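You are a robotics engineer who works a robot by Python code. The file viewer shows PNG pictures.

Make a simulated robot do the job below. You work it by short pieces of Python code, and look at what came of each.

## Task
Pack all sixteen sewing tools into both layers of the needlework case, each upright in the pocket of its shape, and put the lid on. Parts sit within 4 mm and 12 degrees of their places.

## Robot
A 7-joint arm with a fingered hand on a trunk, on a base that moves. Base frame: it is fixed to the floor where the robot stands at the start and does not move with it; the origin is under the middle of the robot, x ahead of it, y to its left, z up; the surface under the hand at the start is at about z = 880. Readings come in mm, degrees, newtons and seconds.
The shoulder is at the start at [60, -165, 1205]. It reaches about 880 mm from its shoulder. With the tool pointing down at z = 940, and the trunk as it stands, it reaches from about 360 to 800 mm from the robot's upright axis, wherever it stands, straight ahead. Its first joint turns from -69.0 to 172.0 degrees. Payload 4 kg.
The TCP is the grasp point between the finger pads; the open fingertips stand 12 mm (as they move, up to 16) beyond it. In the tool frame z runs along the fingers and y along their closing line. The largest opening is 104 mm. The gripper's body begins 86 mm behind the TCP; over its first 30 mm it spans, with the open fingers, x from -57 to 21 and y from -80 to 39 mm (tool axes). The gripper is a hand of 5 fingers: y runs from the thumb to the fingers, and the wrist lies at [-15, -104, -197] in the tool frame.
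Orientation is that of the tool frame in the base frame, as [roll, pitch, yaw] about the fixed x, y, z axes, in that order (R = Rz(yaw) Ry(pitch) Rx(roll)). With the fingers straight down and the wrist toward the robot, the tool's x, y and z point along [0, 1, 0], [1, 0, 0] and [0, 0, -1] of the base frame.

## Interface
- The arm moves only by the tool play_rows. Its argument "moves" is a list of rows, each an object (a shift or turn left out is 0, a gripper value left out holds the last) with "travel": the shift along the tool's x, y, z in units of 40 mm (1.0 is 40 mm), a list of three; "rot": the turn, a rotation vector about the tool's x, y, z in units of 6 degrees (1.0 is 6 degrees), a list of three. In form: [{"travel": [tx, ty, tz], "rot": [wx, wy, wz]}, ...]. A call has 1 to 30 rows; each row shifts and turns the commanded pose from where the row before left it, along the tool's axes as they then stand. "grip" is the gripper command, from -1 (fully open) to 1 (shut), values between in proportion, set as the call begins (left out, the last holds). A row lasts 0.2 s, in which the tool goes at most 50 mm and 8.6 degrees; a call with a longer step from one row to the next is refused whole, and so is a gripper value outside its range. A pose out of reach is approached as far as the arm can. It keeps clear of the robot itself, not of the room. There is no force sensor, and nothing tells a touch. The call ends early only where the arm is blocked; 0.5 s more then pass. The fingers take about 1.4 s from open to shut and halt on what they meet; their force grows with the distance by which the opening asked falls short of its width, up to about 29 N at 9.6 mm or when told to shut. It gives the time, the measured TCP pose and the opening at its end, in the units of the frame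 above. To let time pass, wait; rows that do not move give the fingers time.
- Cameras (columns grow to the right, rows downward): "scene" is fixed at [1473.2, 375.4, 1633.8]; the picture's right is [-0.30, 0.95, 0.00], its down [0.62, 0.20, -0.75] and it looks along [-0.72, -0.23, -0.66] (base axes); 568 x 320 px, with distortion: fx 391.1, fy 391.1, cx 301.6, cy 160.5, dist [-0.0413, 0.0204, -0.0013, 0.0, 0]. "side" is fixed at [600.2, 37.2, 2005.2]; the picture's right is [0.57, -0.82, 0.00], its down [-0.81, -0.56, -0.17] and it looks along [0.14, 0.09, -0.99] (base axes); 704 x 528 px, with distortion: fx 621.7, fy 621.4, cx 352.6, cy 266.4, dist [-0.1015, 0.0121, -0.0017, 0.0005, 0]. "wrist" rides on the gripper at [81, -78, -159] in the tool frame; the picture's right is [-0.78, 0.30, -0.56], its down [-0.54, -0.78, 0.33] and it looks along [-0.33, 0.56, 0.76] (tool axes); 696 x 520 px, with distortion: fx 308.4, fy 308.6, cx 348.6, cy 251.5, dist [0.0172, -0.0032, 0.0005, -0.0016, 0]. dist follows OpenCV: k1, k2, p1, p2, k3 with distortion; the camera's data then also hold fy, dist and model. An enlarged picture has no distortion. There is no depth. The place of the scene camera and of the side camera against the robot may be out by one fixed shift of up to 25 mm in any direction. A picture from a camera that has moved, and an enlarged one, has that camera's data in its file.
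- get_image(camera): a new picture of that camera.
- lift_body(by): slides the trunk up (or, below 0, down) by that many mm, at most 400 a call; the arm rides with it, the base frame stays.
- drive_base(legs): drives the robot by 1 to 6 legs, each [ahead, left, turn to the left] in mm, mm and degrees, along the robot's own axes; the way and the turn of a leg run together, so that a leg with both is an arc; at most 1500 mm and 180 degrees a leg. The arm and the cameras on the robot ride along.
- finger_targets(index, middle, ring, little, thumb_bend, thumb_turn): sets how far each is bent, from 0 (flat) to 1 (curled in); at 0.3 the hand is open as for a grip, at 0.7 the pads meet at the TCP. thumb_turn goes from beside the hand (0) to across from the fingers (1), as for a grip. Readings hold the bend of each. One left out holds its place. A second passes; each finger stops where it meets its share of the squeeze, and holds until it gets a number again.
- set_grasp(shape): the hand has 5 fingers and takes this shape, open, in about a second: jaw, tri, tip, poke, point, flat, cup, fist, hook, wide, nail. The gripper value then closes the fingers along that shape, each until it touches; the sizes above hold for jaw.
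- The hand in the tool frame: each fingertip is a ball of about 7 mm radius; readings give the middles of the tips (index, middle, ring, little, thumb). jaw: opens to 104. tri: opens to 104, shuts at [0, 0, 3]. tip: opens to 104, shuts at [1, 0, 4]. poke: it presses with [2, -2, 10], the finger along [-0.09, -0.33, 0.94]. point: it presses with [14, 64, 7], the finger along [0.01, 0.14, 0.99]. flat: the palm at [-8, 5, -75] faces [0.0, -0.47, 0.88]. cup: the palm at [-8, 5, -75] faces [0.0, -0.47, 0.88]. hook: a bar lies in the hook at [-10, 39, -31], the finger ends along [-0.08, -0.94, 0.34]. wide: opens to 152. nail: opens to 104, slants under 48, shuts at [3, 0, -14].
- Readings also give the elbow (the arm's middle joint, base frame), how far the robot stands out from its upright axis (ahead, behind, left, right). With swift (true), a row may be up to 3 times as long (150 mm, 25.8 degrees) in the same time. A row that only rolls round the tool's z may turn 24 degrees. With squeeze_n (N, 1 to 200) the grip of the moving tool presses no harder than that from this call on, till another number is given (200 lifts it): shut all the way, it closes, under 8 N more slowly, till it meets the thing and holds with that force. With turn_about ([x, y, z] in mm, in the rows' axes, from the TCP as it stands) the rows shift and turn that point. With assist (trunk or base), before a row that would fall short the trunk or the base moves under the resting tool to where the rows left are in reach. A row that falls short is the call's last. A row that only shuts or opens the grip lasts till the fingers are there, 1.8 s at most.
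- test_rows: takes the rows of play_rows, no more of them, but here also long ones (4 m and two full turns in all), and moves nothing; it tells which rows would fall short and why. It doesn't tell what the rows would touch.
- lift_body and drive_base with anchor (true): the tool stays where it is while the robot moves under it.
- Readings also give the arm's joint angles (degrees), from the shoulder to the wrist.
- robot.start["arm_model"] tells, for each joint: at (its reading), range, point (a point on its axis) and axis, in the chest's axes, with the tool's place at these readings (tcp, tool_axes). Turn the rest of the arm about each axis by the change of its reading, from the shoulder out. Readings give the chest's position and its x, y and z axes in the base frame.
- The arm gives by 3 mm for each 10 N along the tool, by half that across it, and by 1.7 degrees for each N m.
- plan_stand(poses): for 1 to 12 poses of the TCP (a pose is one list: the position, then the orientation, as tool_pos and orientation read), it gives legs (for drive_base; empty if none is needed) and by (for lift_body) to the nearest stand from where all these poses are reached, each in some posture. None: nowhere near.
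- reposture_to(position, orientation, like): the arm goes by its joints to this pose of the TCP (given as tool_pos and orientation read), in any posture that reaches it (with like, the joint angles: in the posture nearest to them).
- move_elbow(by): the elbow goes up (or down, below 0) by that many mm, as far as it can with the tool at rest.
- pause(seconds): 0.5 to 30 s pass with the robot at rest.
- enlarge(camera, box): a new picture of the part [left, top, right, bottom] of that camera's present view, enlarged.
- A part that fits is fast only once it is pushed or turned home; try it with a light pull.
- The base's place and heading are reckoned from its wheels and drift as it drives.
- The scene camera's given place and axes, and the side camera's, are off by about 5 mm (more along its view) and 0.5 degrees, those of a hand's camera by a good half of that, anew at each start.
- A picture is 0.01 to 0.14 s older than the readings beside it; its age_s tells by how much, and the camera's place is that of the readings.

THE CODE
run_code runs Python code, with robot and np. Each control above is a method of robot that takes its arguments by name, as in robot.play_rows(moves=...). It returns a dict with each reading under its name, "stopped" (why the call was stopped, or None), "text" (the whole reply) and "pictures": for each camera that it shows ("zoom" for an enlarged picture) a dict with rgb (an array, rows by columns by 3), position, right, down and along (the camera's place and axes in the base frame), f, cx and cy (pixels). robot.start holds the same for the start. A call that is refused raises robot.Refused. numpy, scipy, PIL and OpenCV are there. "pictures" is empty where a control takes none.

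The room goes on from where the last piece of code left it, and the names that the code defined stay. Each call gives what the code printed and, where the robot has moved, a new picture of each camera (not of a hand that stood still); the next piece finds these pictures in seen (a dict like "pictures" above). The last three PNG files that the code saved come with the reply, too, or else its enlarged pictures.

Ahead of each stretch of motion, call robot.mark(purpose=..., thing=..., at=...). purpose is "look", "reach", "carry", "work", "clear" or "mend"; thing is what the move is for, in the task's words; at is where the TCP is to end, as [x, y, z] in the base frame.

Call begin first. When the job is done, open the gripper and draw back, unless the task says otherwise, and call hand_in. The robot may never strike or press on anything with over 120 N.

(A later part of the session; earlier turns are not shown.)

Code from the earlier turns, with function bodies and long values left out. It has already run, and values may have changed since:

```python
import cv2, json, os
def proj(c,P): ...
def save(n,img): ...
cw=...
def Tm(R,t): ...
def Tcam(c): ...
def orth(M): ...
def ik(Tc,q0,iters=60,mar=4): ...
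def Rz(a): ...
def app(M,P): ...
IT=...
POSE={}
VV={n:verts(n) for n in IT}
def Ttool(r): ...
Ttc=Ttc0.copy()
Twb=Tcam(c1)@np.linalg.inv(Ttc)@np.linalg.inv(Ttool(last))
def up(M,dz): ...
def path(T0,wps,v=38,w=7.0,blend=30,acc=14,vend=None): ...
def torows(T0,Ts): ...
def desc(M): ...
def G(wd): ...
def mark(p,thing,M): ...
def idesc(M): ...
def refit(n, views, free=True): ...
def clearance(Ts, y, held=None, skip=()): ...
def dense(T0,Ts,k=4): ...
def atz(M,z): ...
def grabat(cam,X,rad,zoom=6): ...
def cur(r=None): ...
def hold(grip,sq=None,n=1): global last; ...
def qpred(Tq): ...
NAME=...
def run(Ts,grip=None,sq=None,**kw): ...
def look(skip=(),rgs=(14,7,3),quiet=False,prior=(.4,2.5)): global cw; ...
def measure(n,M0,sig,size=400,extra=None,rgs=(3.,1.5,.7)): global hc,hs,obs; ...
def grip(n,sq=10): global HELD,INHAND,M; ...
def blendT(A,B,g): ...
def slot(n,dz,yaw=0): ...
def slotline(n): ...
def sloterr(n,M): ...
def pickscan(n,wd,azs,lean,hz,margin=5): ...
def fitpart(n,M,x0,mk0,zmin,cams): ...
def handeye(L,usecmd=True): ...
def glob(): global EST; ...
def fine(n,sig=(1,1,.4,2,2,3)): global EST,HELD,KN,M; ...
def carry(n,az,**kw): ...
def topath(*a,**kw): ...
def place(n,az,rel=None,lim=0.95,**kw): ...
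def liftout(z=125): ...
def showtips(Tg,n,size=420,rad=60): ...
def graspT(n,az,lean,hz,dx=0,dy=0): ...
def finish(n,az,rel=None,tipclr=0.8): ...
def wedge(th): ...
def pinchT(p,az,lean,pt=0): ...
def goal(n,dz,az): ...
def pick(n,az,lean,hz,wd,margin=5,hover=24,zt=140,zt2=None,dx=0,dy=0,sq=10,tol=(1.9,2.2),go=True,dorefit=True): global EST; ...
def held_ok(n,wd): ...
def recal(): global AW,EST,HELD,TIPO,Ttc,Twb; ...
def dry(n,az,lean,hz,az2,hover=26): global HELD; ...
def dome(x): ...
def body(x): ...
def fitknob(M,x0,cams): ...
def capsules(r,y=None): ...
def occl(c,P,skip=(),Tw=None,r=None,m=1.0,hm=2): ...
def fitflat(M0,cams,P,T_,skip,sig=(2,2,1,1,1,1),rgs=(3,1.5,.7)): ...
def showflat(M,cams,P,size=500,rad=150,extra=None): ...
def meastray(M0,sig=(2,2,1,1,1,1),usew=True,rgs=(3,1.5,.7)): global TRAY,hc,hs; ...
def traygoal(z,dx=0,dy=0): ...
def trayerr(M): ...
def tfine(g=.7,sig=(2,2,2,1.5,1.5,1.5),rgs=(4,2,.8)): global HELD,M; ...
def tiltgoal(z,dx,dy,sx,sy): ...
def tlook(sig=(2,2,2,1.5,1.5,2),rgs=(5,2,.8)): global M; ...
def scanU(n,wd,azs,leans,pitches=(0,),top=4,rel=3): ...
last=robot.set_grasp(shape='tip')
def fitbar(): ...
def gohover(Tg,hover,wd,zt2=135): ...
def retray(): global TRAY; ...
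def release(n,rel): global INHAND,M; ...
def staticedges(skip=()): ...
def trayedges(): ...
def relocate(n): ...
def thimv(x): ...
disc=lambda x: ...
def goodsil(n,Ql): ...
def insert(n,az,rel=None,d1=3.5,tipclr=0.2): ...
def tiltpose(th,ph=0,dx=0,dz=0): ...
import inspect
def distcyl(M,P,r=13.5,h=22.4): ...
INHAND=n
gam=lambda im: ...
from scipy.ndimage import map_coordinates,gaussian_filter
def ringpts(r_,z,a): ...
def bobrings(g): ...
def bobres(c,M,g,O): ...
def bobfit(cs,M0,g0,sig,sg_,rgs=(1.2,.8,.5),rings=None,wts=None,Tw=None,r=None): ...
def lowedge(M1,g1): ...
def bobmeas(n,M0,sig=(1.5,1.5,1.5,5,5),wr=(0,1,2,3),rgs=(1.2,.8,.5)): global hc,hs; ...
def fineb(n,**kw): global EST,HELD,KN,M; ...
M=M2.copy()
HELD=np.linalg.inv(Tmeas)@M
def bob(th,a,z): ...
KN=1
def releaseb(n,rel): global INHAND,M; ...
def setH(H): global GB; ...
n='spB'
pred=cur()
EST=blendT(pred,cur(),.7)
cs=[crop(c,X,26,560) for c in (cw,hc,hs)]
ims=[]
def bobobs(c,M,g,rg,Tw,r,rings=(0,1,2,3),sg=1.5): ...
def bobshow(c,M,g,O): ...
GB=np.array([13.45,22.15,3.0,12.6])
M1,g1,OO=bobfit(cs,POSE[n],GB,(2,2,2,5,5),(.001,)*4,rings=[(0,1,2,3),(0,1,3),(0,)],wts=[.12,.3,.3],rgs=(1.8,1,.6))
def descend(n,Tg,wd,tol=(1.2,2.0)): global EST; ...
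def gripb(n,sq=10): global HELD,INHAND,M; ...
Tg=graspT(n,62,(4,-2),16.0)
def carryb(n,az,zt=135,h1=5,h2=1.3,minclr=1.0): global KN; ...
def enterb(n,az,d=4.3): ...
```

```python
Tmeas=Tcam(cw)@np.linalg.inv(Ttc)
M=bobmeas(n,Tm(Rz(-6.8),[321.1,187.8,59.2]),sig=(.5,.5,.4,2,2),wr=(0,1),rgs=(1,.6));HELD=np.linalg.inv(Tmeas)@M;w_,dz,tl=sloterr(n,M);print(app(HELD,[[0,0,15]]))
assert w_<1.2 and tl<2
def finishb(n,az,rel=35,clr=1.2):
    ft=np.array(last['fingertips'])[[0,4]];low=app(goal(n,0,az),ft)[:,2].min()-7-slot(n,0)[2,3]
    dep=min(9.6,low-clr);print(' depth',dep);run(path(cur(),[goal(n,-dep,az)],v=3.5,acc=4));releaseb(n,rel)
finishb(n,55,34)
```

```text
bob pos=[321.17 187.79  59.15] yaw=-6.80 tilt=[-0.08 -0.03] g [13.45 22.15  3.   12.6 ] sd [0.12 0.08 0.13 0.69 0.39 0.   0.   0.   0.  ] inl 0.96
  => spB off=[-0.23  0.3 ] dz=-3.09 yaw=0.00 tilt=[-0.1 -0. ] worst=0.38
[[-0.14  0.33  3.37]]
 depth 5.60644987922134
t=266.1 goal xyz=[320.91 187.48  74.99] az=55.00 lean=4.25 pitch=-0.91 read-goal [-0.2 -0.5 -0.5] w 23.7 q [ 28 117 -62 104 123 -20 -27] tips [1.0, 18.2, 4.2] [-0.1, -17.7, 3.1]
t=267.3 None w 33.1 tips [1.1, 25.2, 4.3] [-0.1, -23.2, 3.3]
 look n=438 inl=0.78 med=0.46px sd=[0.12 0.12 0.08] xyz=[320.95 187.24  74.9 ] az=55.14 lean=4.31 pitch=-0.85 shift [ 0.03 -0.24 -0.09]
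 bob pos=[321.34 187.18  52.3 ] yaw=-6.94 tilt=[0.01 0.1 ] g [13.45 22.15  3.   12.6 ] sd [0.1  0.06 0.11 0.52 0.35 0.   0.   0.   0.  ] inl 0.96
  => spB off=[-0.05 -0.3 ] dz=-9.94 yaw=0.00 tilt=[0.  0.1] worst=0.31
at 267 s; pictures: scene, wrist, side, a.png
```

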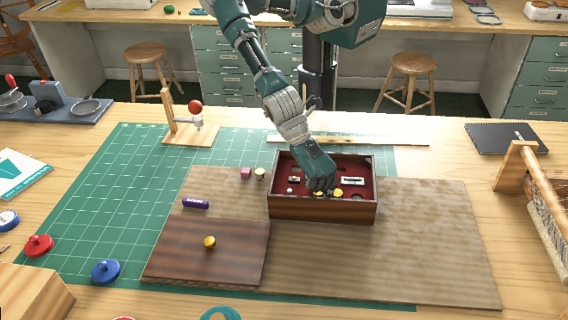

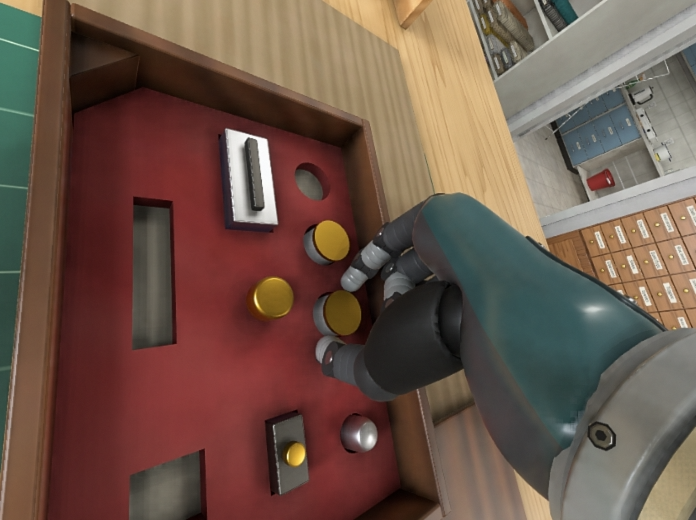

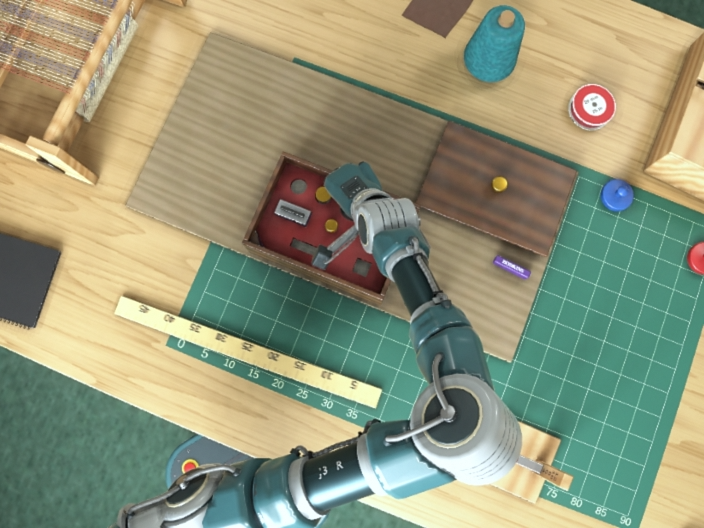

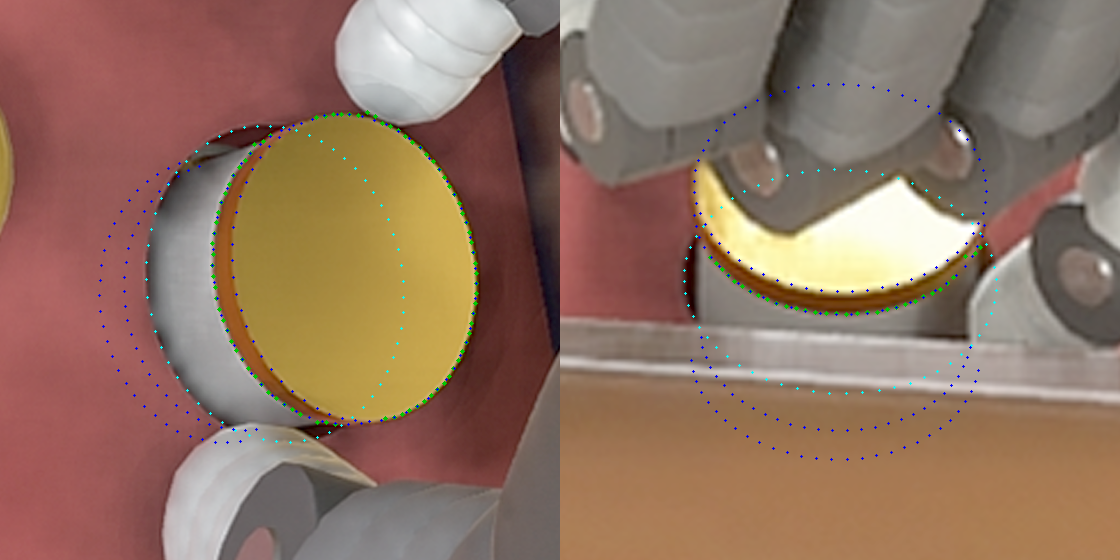

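```python
n='spC'
scanU('spC',27,range(-80,140,10),(-20,-15,-10,-5,0,5,10,15,20),(-3,0,3),top=14)
for lean in (-15,):
    print('pick spC lean',lean);pickscan('spC',27,(-60,-45,-30,-15,0,15,30),(lean,0),16)
scanU('pink',24,(-90,0,90),(-15,-10,-5,0,5,10),(-4,0,4),top=6)
for lean in ((-10,-3),(0,0)):
    print('pick pink',lean);pickscan('pink',24,(-6.5,83.5),lean,16)
save('a.png',ims[0][::6,::6])
```

```text
spC
   (130, 10, 0, {'wall': 5.6, 'silver': 6.4, 'spA': 9.0})
   (130, 15, 3, {'silver': 6.1, 'wall': 6.5, 'spA': 7.7})
   (130, 15, 0, {'silver': 5.3, 'wall': 6.3, 'spA': 8.2})
   (130, 5, 0, {'wall': 4.7, 'silver': 7.5, 'spA': 9.8})
   (130, 10, 3, {'wall': 5.2, 'silver': 7.3, 'spA': 8.7})
   (-50, -20, 0, {'wall': 4.9, 'silver': 8.4, 'spA': 8.7, 'trayknob': 18.9})
   (130, 10, -3, {'wall': 4.9, 'silver': 5.7, 'spA': 9.5})
   (130, 0, 0, {'wall': 3.7, 'silver': 8.5, 'spA': 10.6})
   (-50, -20, -3, {'wall': 5.1, 'spA': 8.3, 'silver': 9.0, 'trayknob': 17.2})
   (130, 20, 3, {'silver': 5.0, 'spA': 6.6, 'wall': 7.8})
   (130, 15, -3, {'silver': 4.7, 'wall': 5.5, 'spA': 8.6})
   (130, 20, 0, {'silver': 4.2, 'wall': 7.1, 'spA': 7.1})
   (-50, -15, 0, {'wall': 3.7, 'silver': 9.4, 'spA': 9.8})
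   (130, 5, 3, {'wall': 3.9, 'silver': 8.5, 'spA': 9.4})
pick spC lean -15
-60 {'pink': -4.0, 'wall': 7.5, 'tray': 19.0} [-48 145 -63 129 162  35  79] 17.5
-45 {'pink': 3.5, 'wall': 15.8} [-45 142 -64 130 161  43  64] 0.0
-30 {'pink': 11.0} [ -3 131 -82 128 162  36  21] 0.0
-15 {'pink': 15.5} [ 16 131 -94 124 147  26  11] 0.2
0 {'pink': 16.2} [  42  133 -104  118  138    9   -5] 0.0
15 {'pink': 14.4} [  61  136 -108  112  141  -10  -27] 0.0
30 {'pink': 7.5} [  67  134 -108  105  147  -26  -46] 0.0
pink
   (-90, 0, 4, {'wall': 6.9})
   (-90, -5, 4, {'wall': 6.9})
   (-90, 5, 4, {'wall': 6.8})
   (90, 0, -4, {'wall': 6.6})
   (90, -5, -4, {'wall': 6.7})
   (-90, -10, 4, {'wall': 6.8})
pick pink (-10, -3)
-6.5 {} [  31  133 -101  117  140   10    1] 0.1
83.5 {'spC': -7.8} [  70  123 -105   83  146  -67  -91] 0.1
pick pink (0, 0)
-6.5 {} [ -1 132 -87 122 145  28   8] 0.2
83.5 {'spC': -7.8} [  74  129 -106   90  144  -59  -96] 0.1
at 267 s; pictures: a.png
```

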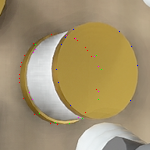

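```python
for lean in (10,14):
    print('pick spC lean',lean);pickscan('spC',27,(0,15,30,120,135,150,165,180),(lean,0),16.5)
for az in (126,130,134):
  for lean in (10,14):
    Tq=pinchT(slot(n,9.8)[:3,3],az,lean,0);cl=clearance([up(Tq,z) for z in (0,4,8,16,25,35)],24.5,None,(n,));print(' place',az,lean,cl,*qpred(Tq))
save('a.png',ims[0][::6,::6])
```

```text
pick spC lean 10
0 {'wall': 11.7} [-30 139 -68 128 154  38   9] 0.2
15 {'wall': 5.5, 'pink': 14.7} [-17 135 -76 126 138  37   0] 0.1
30 {'wall': 1.6, 'pink': 8.1, 'tray': 17.6} [ 14 132 -90 122 126  21 -17] 0.0
120 {'pink': -4.0, 'wall': 5.3, 'tray': 16.9} [  79  124 -105   89  138  -72 -122] 0.0
135 {'wall': 0.8, 'pink': 1.8, 'tray': 16.5} [  79  119 -104   85  135  -81 -133] 0.0
150 {'wall': -1.2, 'pink': 9.1, 'tray': 15.9} [  79  115 -103   82  131  -89 -143] 0.1
165 {'wall': -0.8, 'tray': 16.2, 'pink': 16.4} [  79  112 -103   80  125  -96 -152] 0.0
180 {'wall': 2.2, 'tray': 18.4} [  80  109 -102   81  119 -101 -162] 0.0
pick spC lean 14
0 {'wall': 6.1} [-35 141 -65 129 160  39   6] 0.1
15 {'wall': 0.3, 'pink': 14.7} [-27 137 -71 127 144  42   0] 0.2
30 {'wall': -2.8, 'pink': 8.2, 'tray': 14.7} [ -3 132 -83 124 129  33 -15] 0.0
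120 {'pink': -4.4, 'wall': 7.5, 'tray': 18.8} [  81  126 -106   90  138  -70 -125] 0.0
135 {'pink': 1.2, 'wall': 4.0, 'tray': 19.0} [  81  121 -105   86  136  -80 -136] 0.0
150 {'wall': 2.3, 'pink': 8.5} [  81  117 -105   82  132  -88 -146] 0.1
165 {'wall': 3.0, 'pink': 15.8} [  82  113 -104   80  127  -95 -156] 0.0
180 {'wall': 6.2} [  82  110 -104   79  121 -101 -166] 0.0
 place 126 10 {'tray': 1.8, 'wall': 3.5, 'spA': 7.5, 'silver': 8.5} [ 62  88 -70  76 129 -73 -97] 0.0
 place 126 14 {'tray': 1.8, 'wall': 4.0, 'spA': 6.9, 'silver': 7.6} [  63   91  -73   80  131  -68 -100] 0.0
 place 130 10 {'tray': 1.8, 'wall': 5.1, 'silver': 6.7, 'spA': 9.2} [  64   87  -71   74  129  -76 -100] 0.0
 place 130 14 {'tray': 1.8, 'wall': 5.7, 'silver': 5.8, 'spA': 8.5} [  65   90  -74   78  131  -71 -103] 0.0
 place 134 10 {'tray': 1.8, 'wall': 4.4, 'silver': 5.1, 'spA': 10.9} [  65   86  -72   72  129  -79 -104] 0.0
 place 134 14 {'tray': 1.8, 'silver': 4.3, 'wall': 5.3, 'spA': 10.3} [  66   88  -74   76  131  -75 -107] 0.0
at 267 s; pictures: a.png
```

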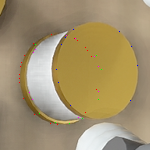

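```python
Pp=POSE.pop('pink')
for lean in (10,14):
    print('pick spC lean',lean);pickscan('spC',27,(90,100,110,120,130),(lean,0),16.5)
POSE['pink']=Pp
n='pink';relocate(n);print(idesc(POSE[n]),IT[n])
for lean in (-5,-10,-14):
    pickscan('pink',24,(-6.5,),(lean,-3),16)
    Tq=pinchT(slot(n,9.8)[:3,3],89.4,lean,-3);cl=clearance([up(Tq,z) for z in (0,4,8,16,25,35)],12+7+3.5,None,(n,));print(' place',lean,cl,*qpred(Tq))
Tg=graspT(n,-6.5,(-10,-3),16);Ts=topath(Tg,24,135,None);print(len(Ts),clearance(dense(cur(),Ts)[6:],24),clearance(dense(cur(),Ts)[:7],24));print(robot.test_rows(moves=torows(cur(),Ts))['text'][:100])
save('a.png',ims[0][::6,::6])
```

```text
pick spC lean 10
90 {'wall': -0.1, 'tray': 9.2} [  76  132 -106  100  139  -50 -100] 0.0
100 {'wall': 2.5, 'tray': 11.8} [  77  129 -105   96  139  -58 -108] 0.1
110 {'wall': 6.1, 'tray': 15.8} [  78  126 -105   92  139  -65 -115] 0.1
120 {'wall': 5.3, 'tray': 16.9} [  79  124 -105   89  138  -72 -122] 0.0
130 {'wall': 2.0, 'tray': 16.4} [  79  121 -104   86  136  -78 -129] 0.0
pick spC lean 14
90 {'wall': -0.1, 'tray': 9.2} [  78  134 -107  102  137  -47 -102] 0.0
100 {'wall': 2.9, 'tray': 12.3} [  79  132 -106   98  138  -55 -110] 0.1
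110 {'wall': 7.0, 'tray': 17.1} [  80  129 -106   94  139  -63 -118] 0.1
120 {'wall': 7.5, 'tray': 18.8} [  81  126 -106   90  138  -70 -125] 0.0
130 {'wall': 4.9, 'tray': 18.7} [  81  123 -105   87  137  -77 -132] 0.0
 fit pink dx [-0.13 -0.04 -0.    0.   -0.    0.08] sd [0.19 0.16 0.02 0.02 0.02 1.1 ] n [105, 0] inl 0.80
pos=[211.79 -15.96   8.2 ] yaw=-6.60 tilt=[-0.  0.] ['b', [24, 24, 22, 2.8], (212.3, -15.8, -6), array([212.  , -15.88,  -5.85,  24.26,  23.81,  21.62,   2.9 ])]
-6.5 {} [ 15 132 -94 119 141  17   7] 0.1
 place -5 {'tray': 0.9, 'wall': 6.2} [ 64 118 -86  99 136 -58 -72] 0.3
-6.5 {} [  31  133 -101  117  140   10    1] 0.1
 place -10 {'tray': 0.9, 'wall': 6.2} [ 66 115 -87  95 137 -64 -70] 0.0
-6.5 {} [  42  135 -106  115  141    5   -4] 0.1
 place -14 {'tray': 0.9, 'wall': 6.1, 'black': 17.6} [ 67 113 -87  91 138 -68 -69] 0.0
15 {'pink': 12.8, 'wall': 13.2, 'spB': 15.3, 'spA': 18.2} {'spB': 2.1, 'tray': 3.0, 'spA': 6.4, 'wall': 8.3, 'trayknob': 18.8}
every row is in reach
fingertips at the last pose, as now bent (base frame): [[792.0, -35.0, 927.0],
at 267 s; pictures: scene, wrist, side, a.png
```

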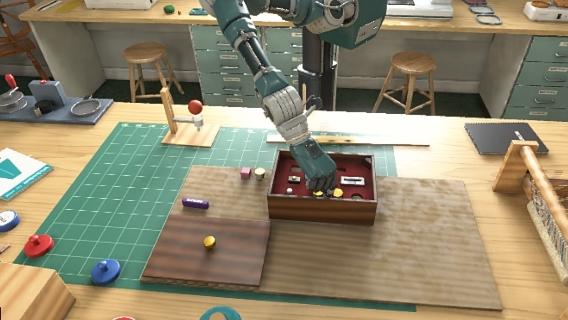

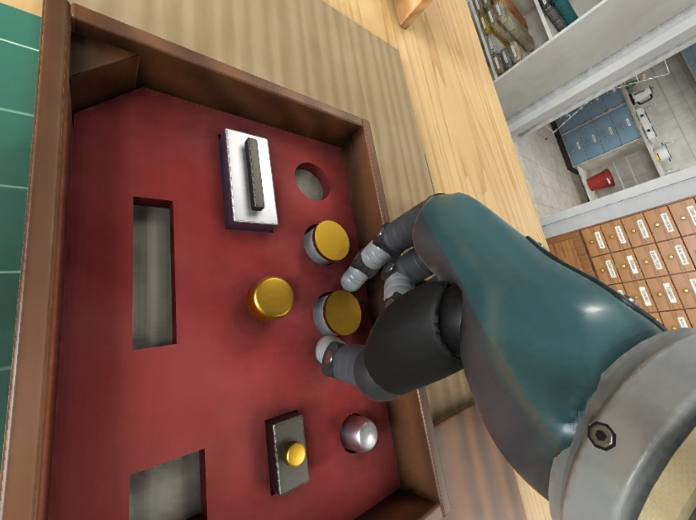

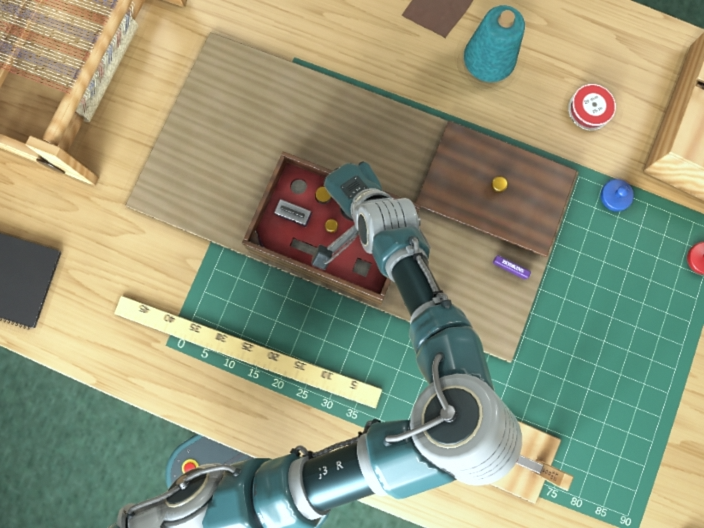

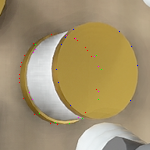

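```python
n='pink';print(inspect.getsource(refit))
Tg=graspT(n,-6.6,(-11,-3),16);mark('reach',NAME[n],Tg);Ts=topath(Tg,24,135,None);run(Ts)
pred=cur();look(rgs=(20,10,5,3));EST=blendT(pred,cur(),.7)
M=measure(n,POSE[n],(2,2,.05,.05,.05,3),size=560);POSE[n]=M
```

```text
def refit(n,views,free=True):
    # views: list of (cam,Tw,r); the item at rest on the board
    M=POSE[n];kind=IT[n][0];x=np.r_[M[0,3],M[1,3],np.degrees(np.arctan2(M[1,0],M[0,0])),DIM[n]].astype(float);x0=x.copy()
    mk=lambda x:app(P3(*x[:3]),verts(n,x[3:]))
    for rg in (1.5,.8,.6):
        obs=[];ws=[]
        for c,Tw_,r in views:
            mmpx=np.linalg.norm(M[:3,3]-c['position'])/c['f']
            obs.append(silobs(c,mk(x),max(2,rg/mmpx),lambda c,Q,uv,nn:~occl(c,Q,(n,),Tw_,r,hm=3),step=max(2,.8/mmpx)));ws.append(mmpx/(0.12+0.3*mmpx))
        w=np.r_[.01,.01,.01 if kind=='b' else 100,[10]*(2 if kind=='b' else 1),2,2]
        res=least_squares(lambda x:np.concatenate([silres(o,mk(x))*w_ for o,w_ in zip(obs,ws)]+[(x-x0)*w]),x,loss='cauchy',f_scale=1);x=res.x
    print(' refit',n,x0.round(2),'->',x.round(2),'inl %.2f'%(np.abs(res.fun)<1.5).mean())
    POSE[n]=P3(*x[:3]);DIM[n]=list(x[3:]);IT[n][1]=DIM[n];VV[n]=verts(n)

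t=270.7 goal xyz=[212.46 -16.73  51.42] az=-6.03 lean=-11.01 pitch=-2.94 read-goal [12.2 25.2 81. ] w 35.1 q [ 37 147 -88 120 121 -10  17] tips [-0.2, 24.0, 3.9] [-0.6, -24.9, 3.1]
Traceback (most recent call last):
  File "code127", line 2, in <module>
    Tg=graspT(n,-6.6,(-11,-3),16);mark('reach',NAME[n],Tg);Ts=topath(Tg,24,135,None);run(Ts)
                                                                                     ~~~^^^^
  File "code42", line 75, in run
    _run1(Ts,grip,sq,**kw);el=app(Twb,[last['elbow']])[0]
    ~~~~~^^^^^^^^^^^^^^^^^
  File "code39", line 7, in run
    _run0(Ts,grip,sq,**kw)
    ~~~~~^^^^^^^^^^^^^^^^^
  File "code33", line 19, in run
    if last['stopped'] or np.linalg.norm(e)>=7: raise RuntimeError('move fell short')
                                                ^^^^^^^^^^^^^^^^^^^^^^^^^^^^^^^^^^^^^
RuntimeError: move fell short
at 271 s; pictures: scene, wrist, side
```

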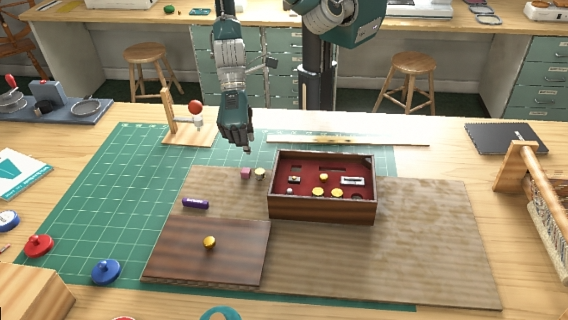

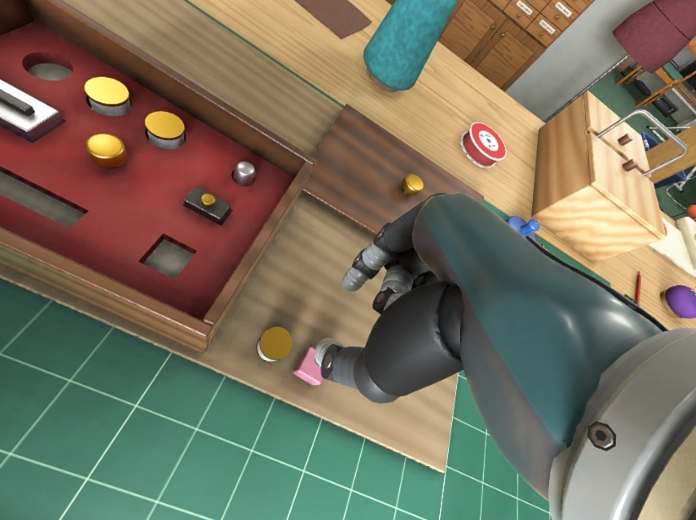

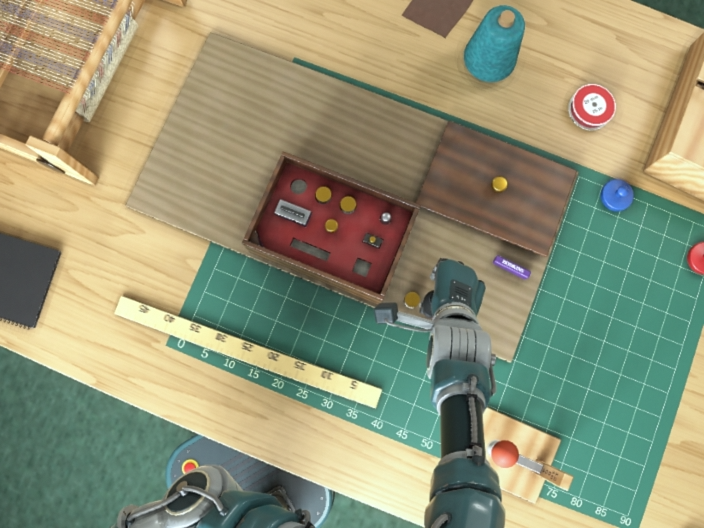

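```python
print(last['text']); print(desc(cur())); print([desc(t) for t in Ts[-7:]])
save('a.png',ims[0][::6,::6])
```

```text
t: 270.7
tool_pos: [777.1, -11.4, 1012.5]
orientation: [-177.8, -9.6, 101.3]
gripper_width: 35.1
shape: tip
bend: [0.57, 0.93, 0.95, 0.96, 0.57, 1.0]
fingertips: [[-0.2, 24.0, 3.9], [-9.3, -3.2, -47.2], [-24.6, -7.2, -54.6], [-35.7, -7.7, -61.9], [-0.6, -24.9, 3.1]]
joint angles: [36.6, 146.9, -88.0, 119.8, 121.2, -9.7, 16.9]
elbow: [466.0, -160.2, 1426.0]
out of reach, approached as far as the arm can: row 11 (row 11: joint 2 at its end (1 is at the shoulder); short by 6.0 mm and 2.0 degrees)
joints allow a turn about the tool's z of: [0.0, -190.0]
trunk travel left (down, up): [-700.0, 210.0]
robot x, y, heading: [181.5, 95.1, 64.4]
stands out: [240.0, 240.0, 240.0, 650.0]
chest position: [181.7, 90.0, 1204.8]
chest axes: [[0.4354, 0.9003, 0.0004], [-0.9003, 0.4353, 0.0039], [0.0034, -0.002, 1.0]]
xyz=[224.68   8.48 132.43] az=0.65 lean=-9.48 pitch=-2.25
['xyz=[245.47  45.45 135.  ] az=12.36 lean=-6.76 pitch=-0.61', 'xyz=[233.41  22.73 135.  ] az=5.63 lean=-8.40 pitch=-1.30', 'xyz=[223.12   3.34 131.23] az=-1.09 lean=-9.94 pitch=-2.18', 'xyz=[214.98 -11.98 115.74] az=-6.03 lean=-11.01 pitch=-2.94', 'xyz=[212.46 -16.73  81.47] az=-6.03 lean=-11.01 pitch=-2.94', 'xyz=[212.46 -16.73  59.48] az=-6.03 lean=-11.01 pitch=-2.94', 'xyz=[212.46 -16.73  51.42] az=-6.03 lean=-11.01 pitch=-2.94']
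at 271 s; pictures: a.png
```

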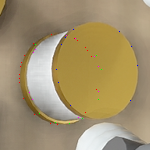

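```python
mark('reach',NAME[n],Tg)
last=robot.move_elbow(by=-75);print(last['stopped'],last['joint angles'],last['elbow'],last['tool_pos'])
EST=Twb@Ttool(last);look(rgs=(30,20,10,5,3));ACC=np.linalg.inv(AW)@cur()
Ts=path(cur(),[atz(Tg,105),up(Tg,24)],v=30,w=6,acc=12,blend=20);print(len(Ts),clearance(dense(cur(),Ts),24.5));print(robot.test_rows(moves=torows(cur(),Ts+[Tg]))['text'][:200])
save('a.png',ims[0][::6,::6])
```

```text
None [55.8, 146.5, -88.1, 119.8, 95.7, -26.0, 34.2] [438.9, -215.5, 1360.2] [776.3, -12.7, 1013.7]
 look n=577 inl=0.80 med=0.46px sd=[0.14 0.14 0.1 ] xyz=[224.63   7.04 131.27] az=0.76 lean=-9.83 pitch=-2.03 shift [ 0.98 -0.31 -2.36]
6 {'pink': 13.1}
every row is in reach
fingertips at the last pose, as now bent (base frame): [[794.0, -34.0, 903.0], [770.0, -55.0, 953.0], [769.0, -72.0, 958.0], [769.0, -85.0, 963.0], [745.0, -40.0, 906.0]]
at 272 s; pictures: scene, wrist, side, a.png
```

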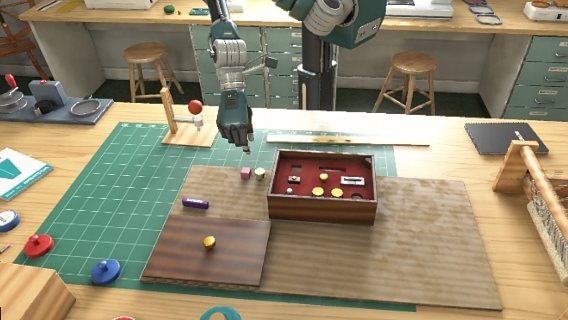

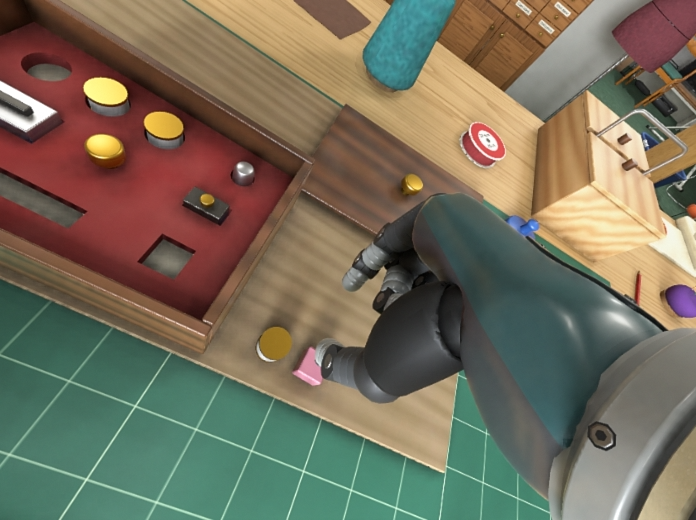

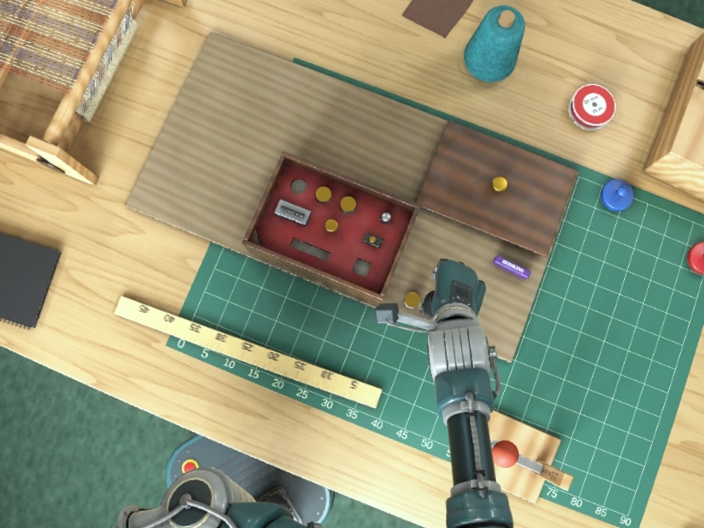

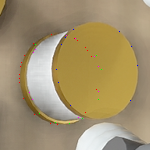

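```python
run(Ts)
pred=cur();look(rgs=(20,10,5,3));EST=blendT(pred,cur(),.8);ACC=np.linalg.inv(AW)@cur()
refit(n,[(grabat('scene',POSE[n][:3,3]+[0,0,10],45),None,None),(cw,cur(),last)])
M=measure(n,POSE[n],(2,2,.05,.05,.05,3),size=560);POSE[n]=M
```

```text
t=273.5 goal xyz=[212.46 -16.73  51.42] az=-6.03 lean=-11.01 pitch=-2.94 read-goal [ 0.8  0.6 -0.9] w 35.1 q [  61  142 -103  119   69  -19   59] tips [-0.2, 24.0, 3.9] [-0.6, -24.9, 3.1]
 look n=424 inl=0.71 med=0.71px sd=[0.1  0.16 0.08] xyz=[213.62 -16.06  52.53] az=-5.99 lean=-11.05 pitch=-2.60 shift [1.16 0.68 1.1 ]
 refit pink [211.79 -15.96  -6.6   24.    24.    22.     2.8 ] -> [211.9  -15.77  -5.5   24.21  24.    22.14   3.12] inl 0.78
 fit pink dx [-0.05 -0.02  0.   -0.    0.   -0.19] sd [0.07 0.07 0.05 0.05 0.05 0.56] n [106, 79, 67] inl 0.87
   pos=[211.85 -15.79   8.2 ] yaw=-5.69 tilt=[0. 0.]
at 274 s; pictures: scene, wrist, side, a.png
```

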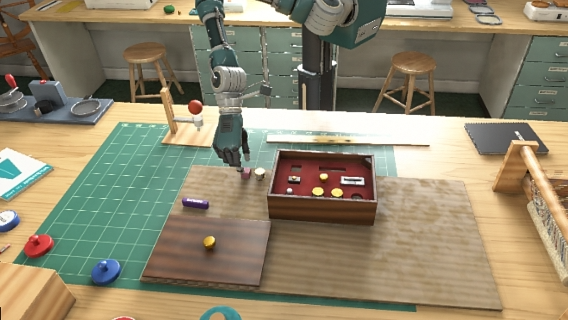

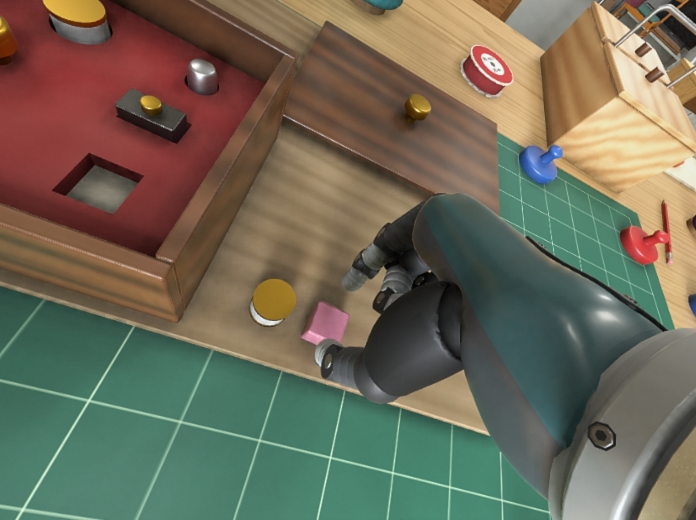

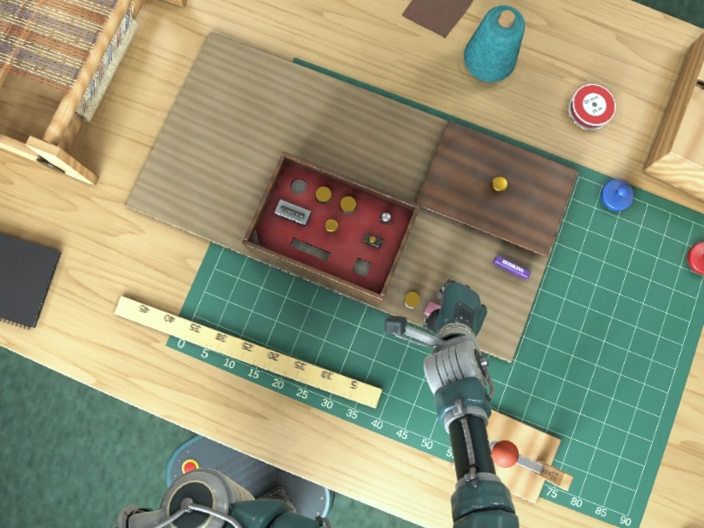

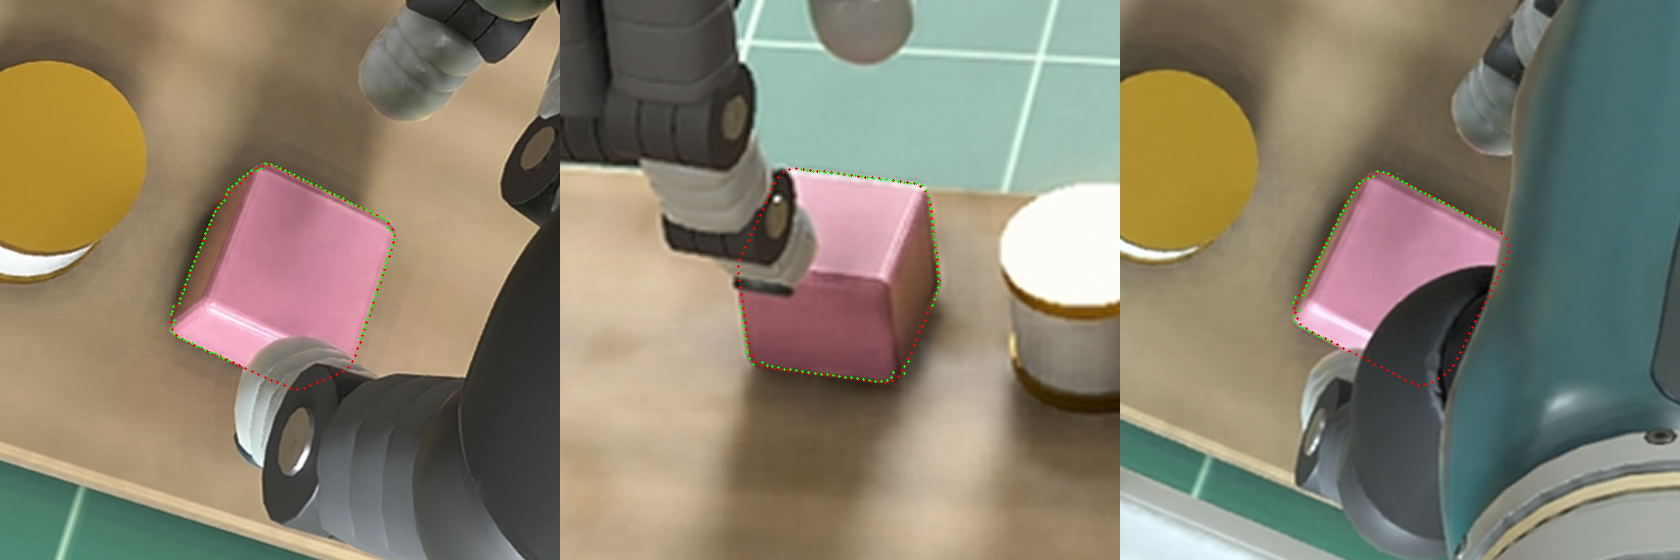

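```python
Tg=graspT(n,-6.2,(-11,-3),15.8);descend(n,Tg,35,tol=(1.9,2.2));grip(n,10);print(held_ok(n,24),last['elbow'],last['joint angles'])
```

```text
clearance {}
t=274.8 goal xyz=[212.52 -16.55  27.23] az=-5.63 lean=-11.01 pitch=-2.94 read-goal [ 0.2  0.6 -0.4] w 35.1 q [  64  140 -108  117   64  -19   61] tips [-0.2, 24.0, 3.9] [-0.6, -24.9, 3.1]
 look n=419 inl=0.70 med=0.62px sd=[0.09 0.09 0.07] xyz=[213.13 -16.68  26.65] az=-5.46 lean=-11.06 pitch=-3.16 shift [ 0.61 -0.13 -0.58]
 off in tool [-0.17  0.65  0.52]
t=276.4 None w 21.9 tips [0.0, 16.0, 3.9] [0.1, -18.1, 1.7]
 look n=382 inl=0.71 med=0.65px sd=[0.08 0.08 0.07] xyz=[213.15 -17.44  26.02] az=-5.48 lean=-11.00 pitch=-3.16 shift [ 0.02 -0.76 -0.63]
 fit pink dx [ 0.23  0.03  0.02 -1.2  -2.39  2.7 ] sd [0.15 0.15 0.25 0.83 1.43 0.76] n [85, 44, 47] inl 0.72
   pos=[212.68 -16.14   8.24] yaw=-2.97 tilt=[-2.29  1.38]
True [462.1, -229.4, 1305.5] [64.6, 139.9, -107.7, 116.8, 64.0, -19.0, 60.7]
at 276 s; pictures: scene, wrist, side, a.png
```

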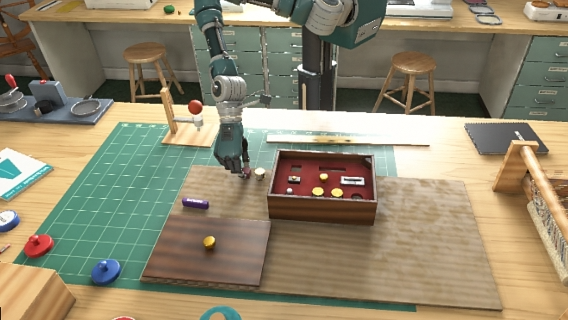

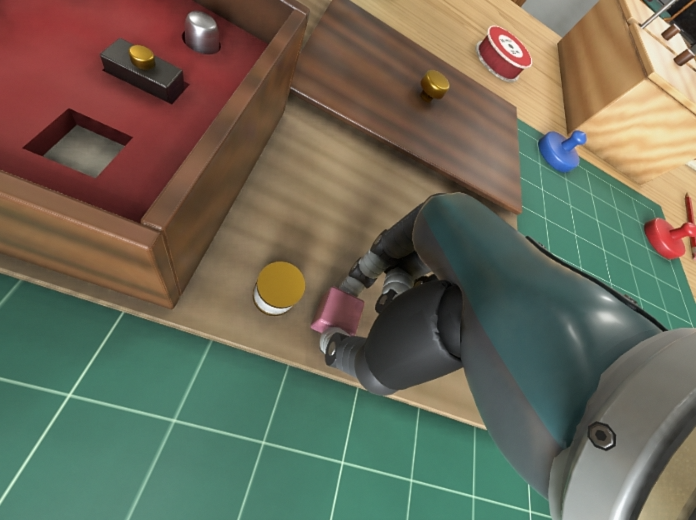

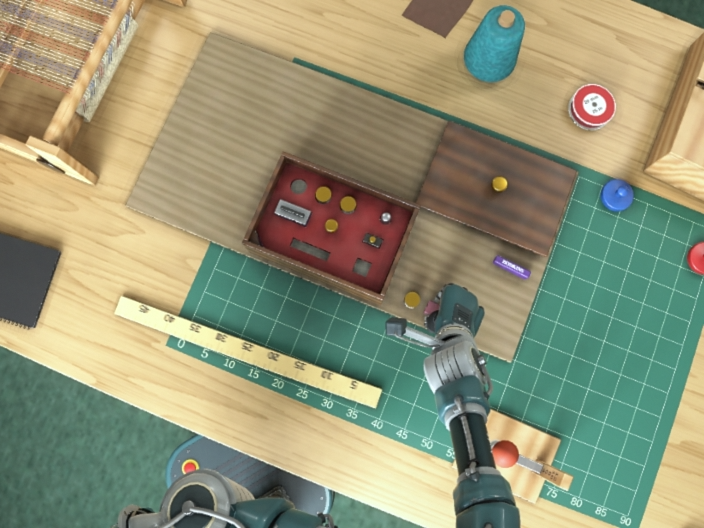

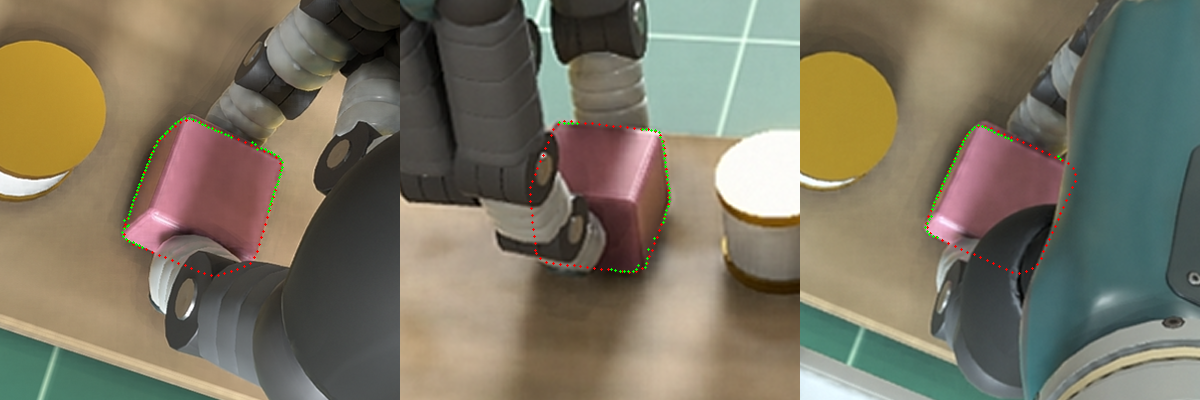

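```python
def qpath(Ts):
    C=Twb@Tm(orth(np.array(last['chest axes']).T),last['chest position']);q=np.array(last['joint angles'],float);out=[]
    for T_ in Ts:
        q,e=ik(np.linalg.inv(C)@T_,q,150,2);out.append(np.r_[q.round(),round(e,1)])
    return np.array(out)
glob();T0_=cur();az=89.4;Tp=goal(n,5,az);print(desc(Tp))
Tmid=blendT(T0_,Tp,.42);Tmid[:3,3]=[224,-8,128]
Ts=path(T0_,[up(T0_,28),Tmid,atz(Tp,132),Tp],v=34,w=7.5,blend=[12,30,22],acc=12,vend=7)
y=last['gripper_width']/2+6.5
print(len(Ts),clearance(dense(T0_,Ts)[3:],y,app(HELD,VV[n][::3]),(n,)));print(qpath(Ts).astype(int));print(robot.test_rows(moves=torows(cur(),Ts))['text'][:100])
save('a.png',ims[0][::6,::6])
```

```text
xyz=[231.4  126.73  84.94] az=86.98 lean=-12.17 pitch=-5.57
19 {'tray': 5.1, 'spC': 14.4, 'wall': 15.7}
[[  64  140 -107  117   65  -19   60    0]
 [  60  141 -103  118   70  -18   58    0]
 [  48  141 -100  117   93   -9   37    0]
 [  58  142  -99  114  111  -19   10    0]
 [  66  143  -97  111  115  -30   -2    0]
 [  70  143  -94  109  118  -38  -12    0]
 [  73  141  -92  106  121  -45  -19    0]
 [  75  140  -90  104  123  -51  -26    0]
 [  76  137  -89  102  125  -56  -31    0]
 [  77  134  -88  101  125  -59  -35    0]
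 [  77  131  -87  100  126  -63  -39    0]
 [  78  128  -86   99  127  -66  -43    0]
 [  78  124  -85   98  127  -69  -47    0]
 [  78  120  -84   97  127  -72  -50    0]
 [  78  117  -84   96  127  -75  -54    0]
 [  78  115  -86   95  127  -74  -56    0]
 [  78  115  -88   95  128  -72  -57    0]
 [  78  115  -90   95  128  -71  -58    0]
 [  78  115  -91   95  128  -70  -59    0]]
every row is in reach
fingertips at the last pose, as now bent (base frame): [[758.0, 122.0, 959.0],
at 276 s; pictures: scene, wrist, side, a.png
```

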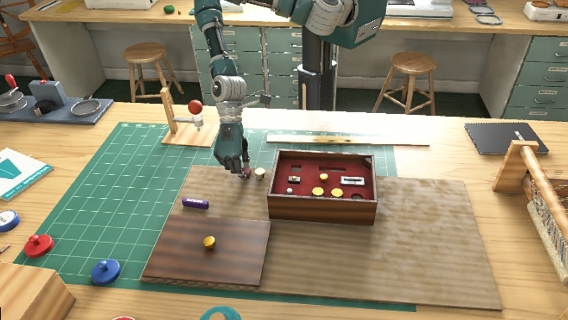

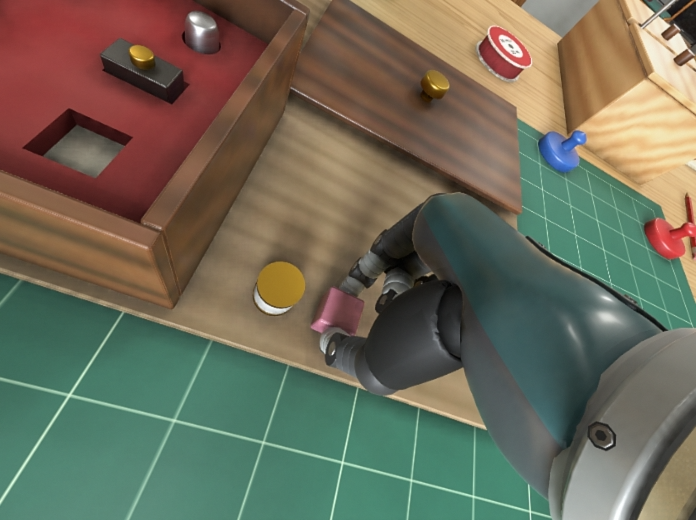

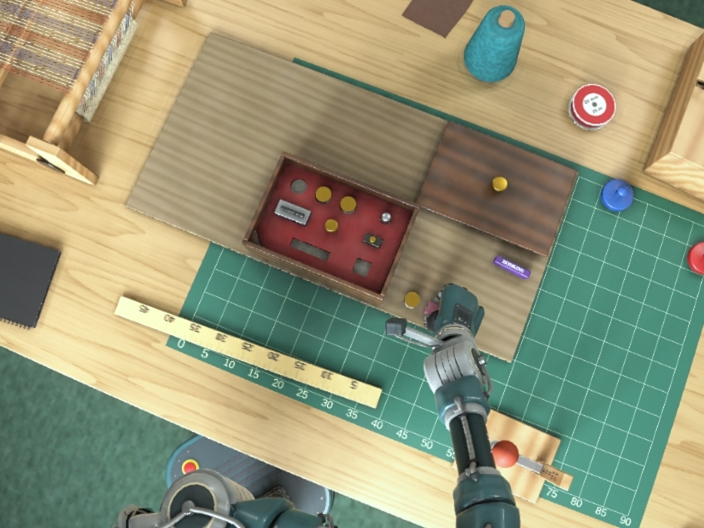

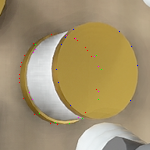

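```python
mark('carry',NAME[n],goal(n,-7,az));run(Ts+[Tp]);KN=0
pred=cur();look();M=measure(n,cur()@HELD,(1,1,.4,2,2,3),size=600,extra=slotline(n));HELD=np.linalg.inv(cur())@M;POSE[n]=M;KN=1;EST=blendT(pred,cur(),.75);sloterr(n,M);print(last['elbow'])
```

```text
t=281.2 goal xyz=[231.4  126.73  84.94] az=86.98 lean=-12.17 pitch=-5.57 read-goal [ 1.2 -0.7 -1.8] w 20.8 q [ 80 115 -92  95 127 -70 -58] tips [0.0, 16.0, 3.9] [0.2, -16.8, 3.0]
 look n=446 inl=0.74 med=0.57px sd=[0.15 0.14 0.11] xyz=[231.92 127.52  83.03] az=86.77 lean=-12.46 pitch=-5.69 shift [ 0.52  0.78 -1.91]
 fit pink dx [ 0.64 -0.28  0.11  1.68  1.77 -1.09] sd [0.16 0.13 0.24 0.77 1.14 0.68] n [77, 21, 62] inl 0.81
   pos=[229.98 126.42  65.45] yaw=88.08 tilt=[2.02 1.83]
  => pink off=[0.25 0.95] dz=3.22 yaw=-1.29 tilt=[2.  1.9] worst=1.22
[585.0, -173.0, 1227.8]
at 281 s; pictures: scene, wrist, side, a.png
```

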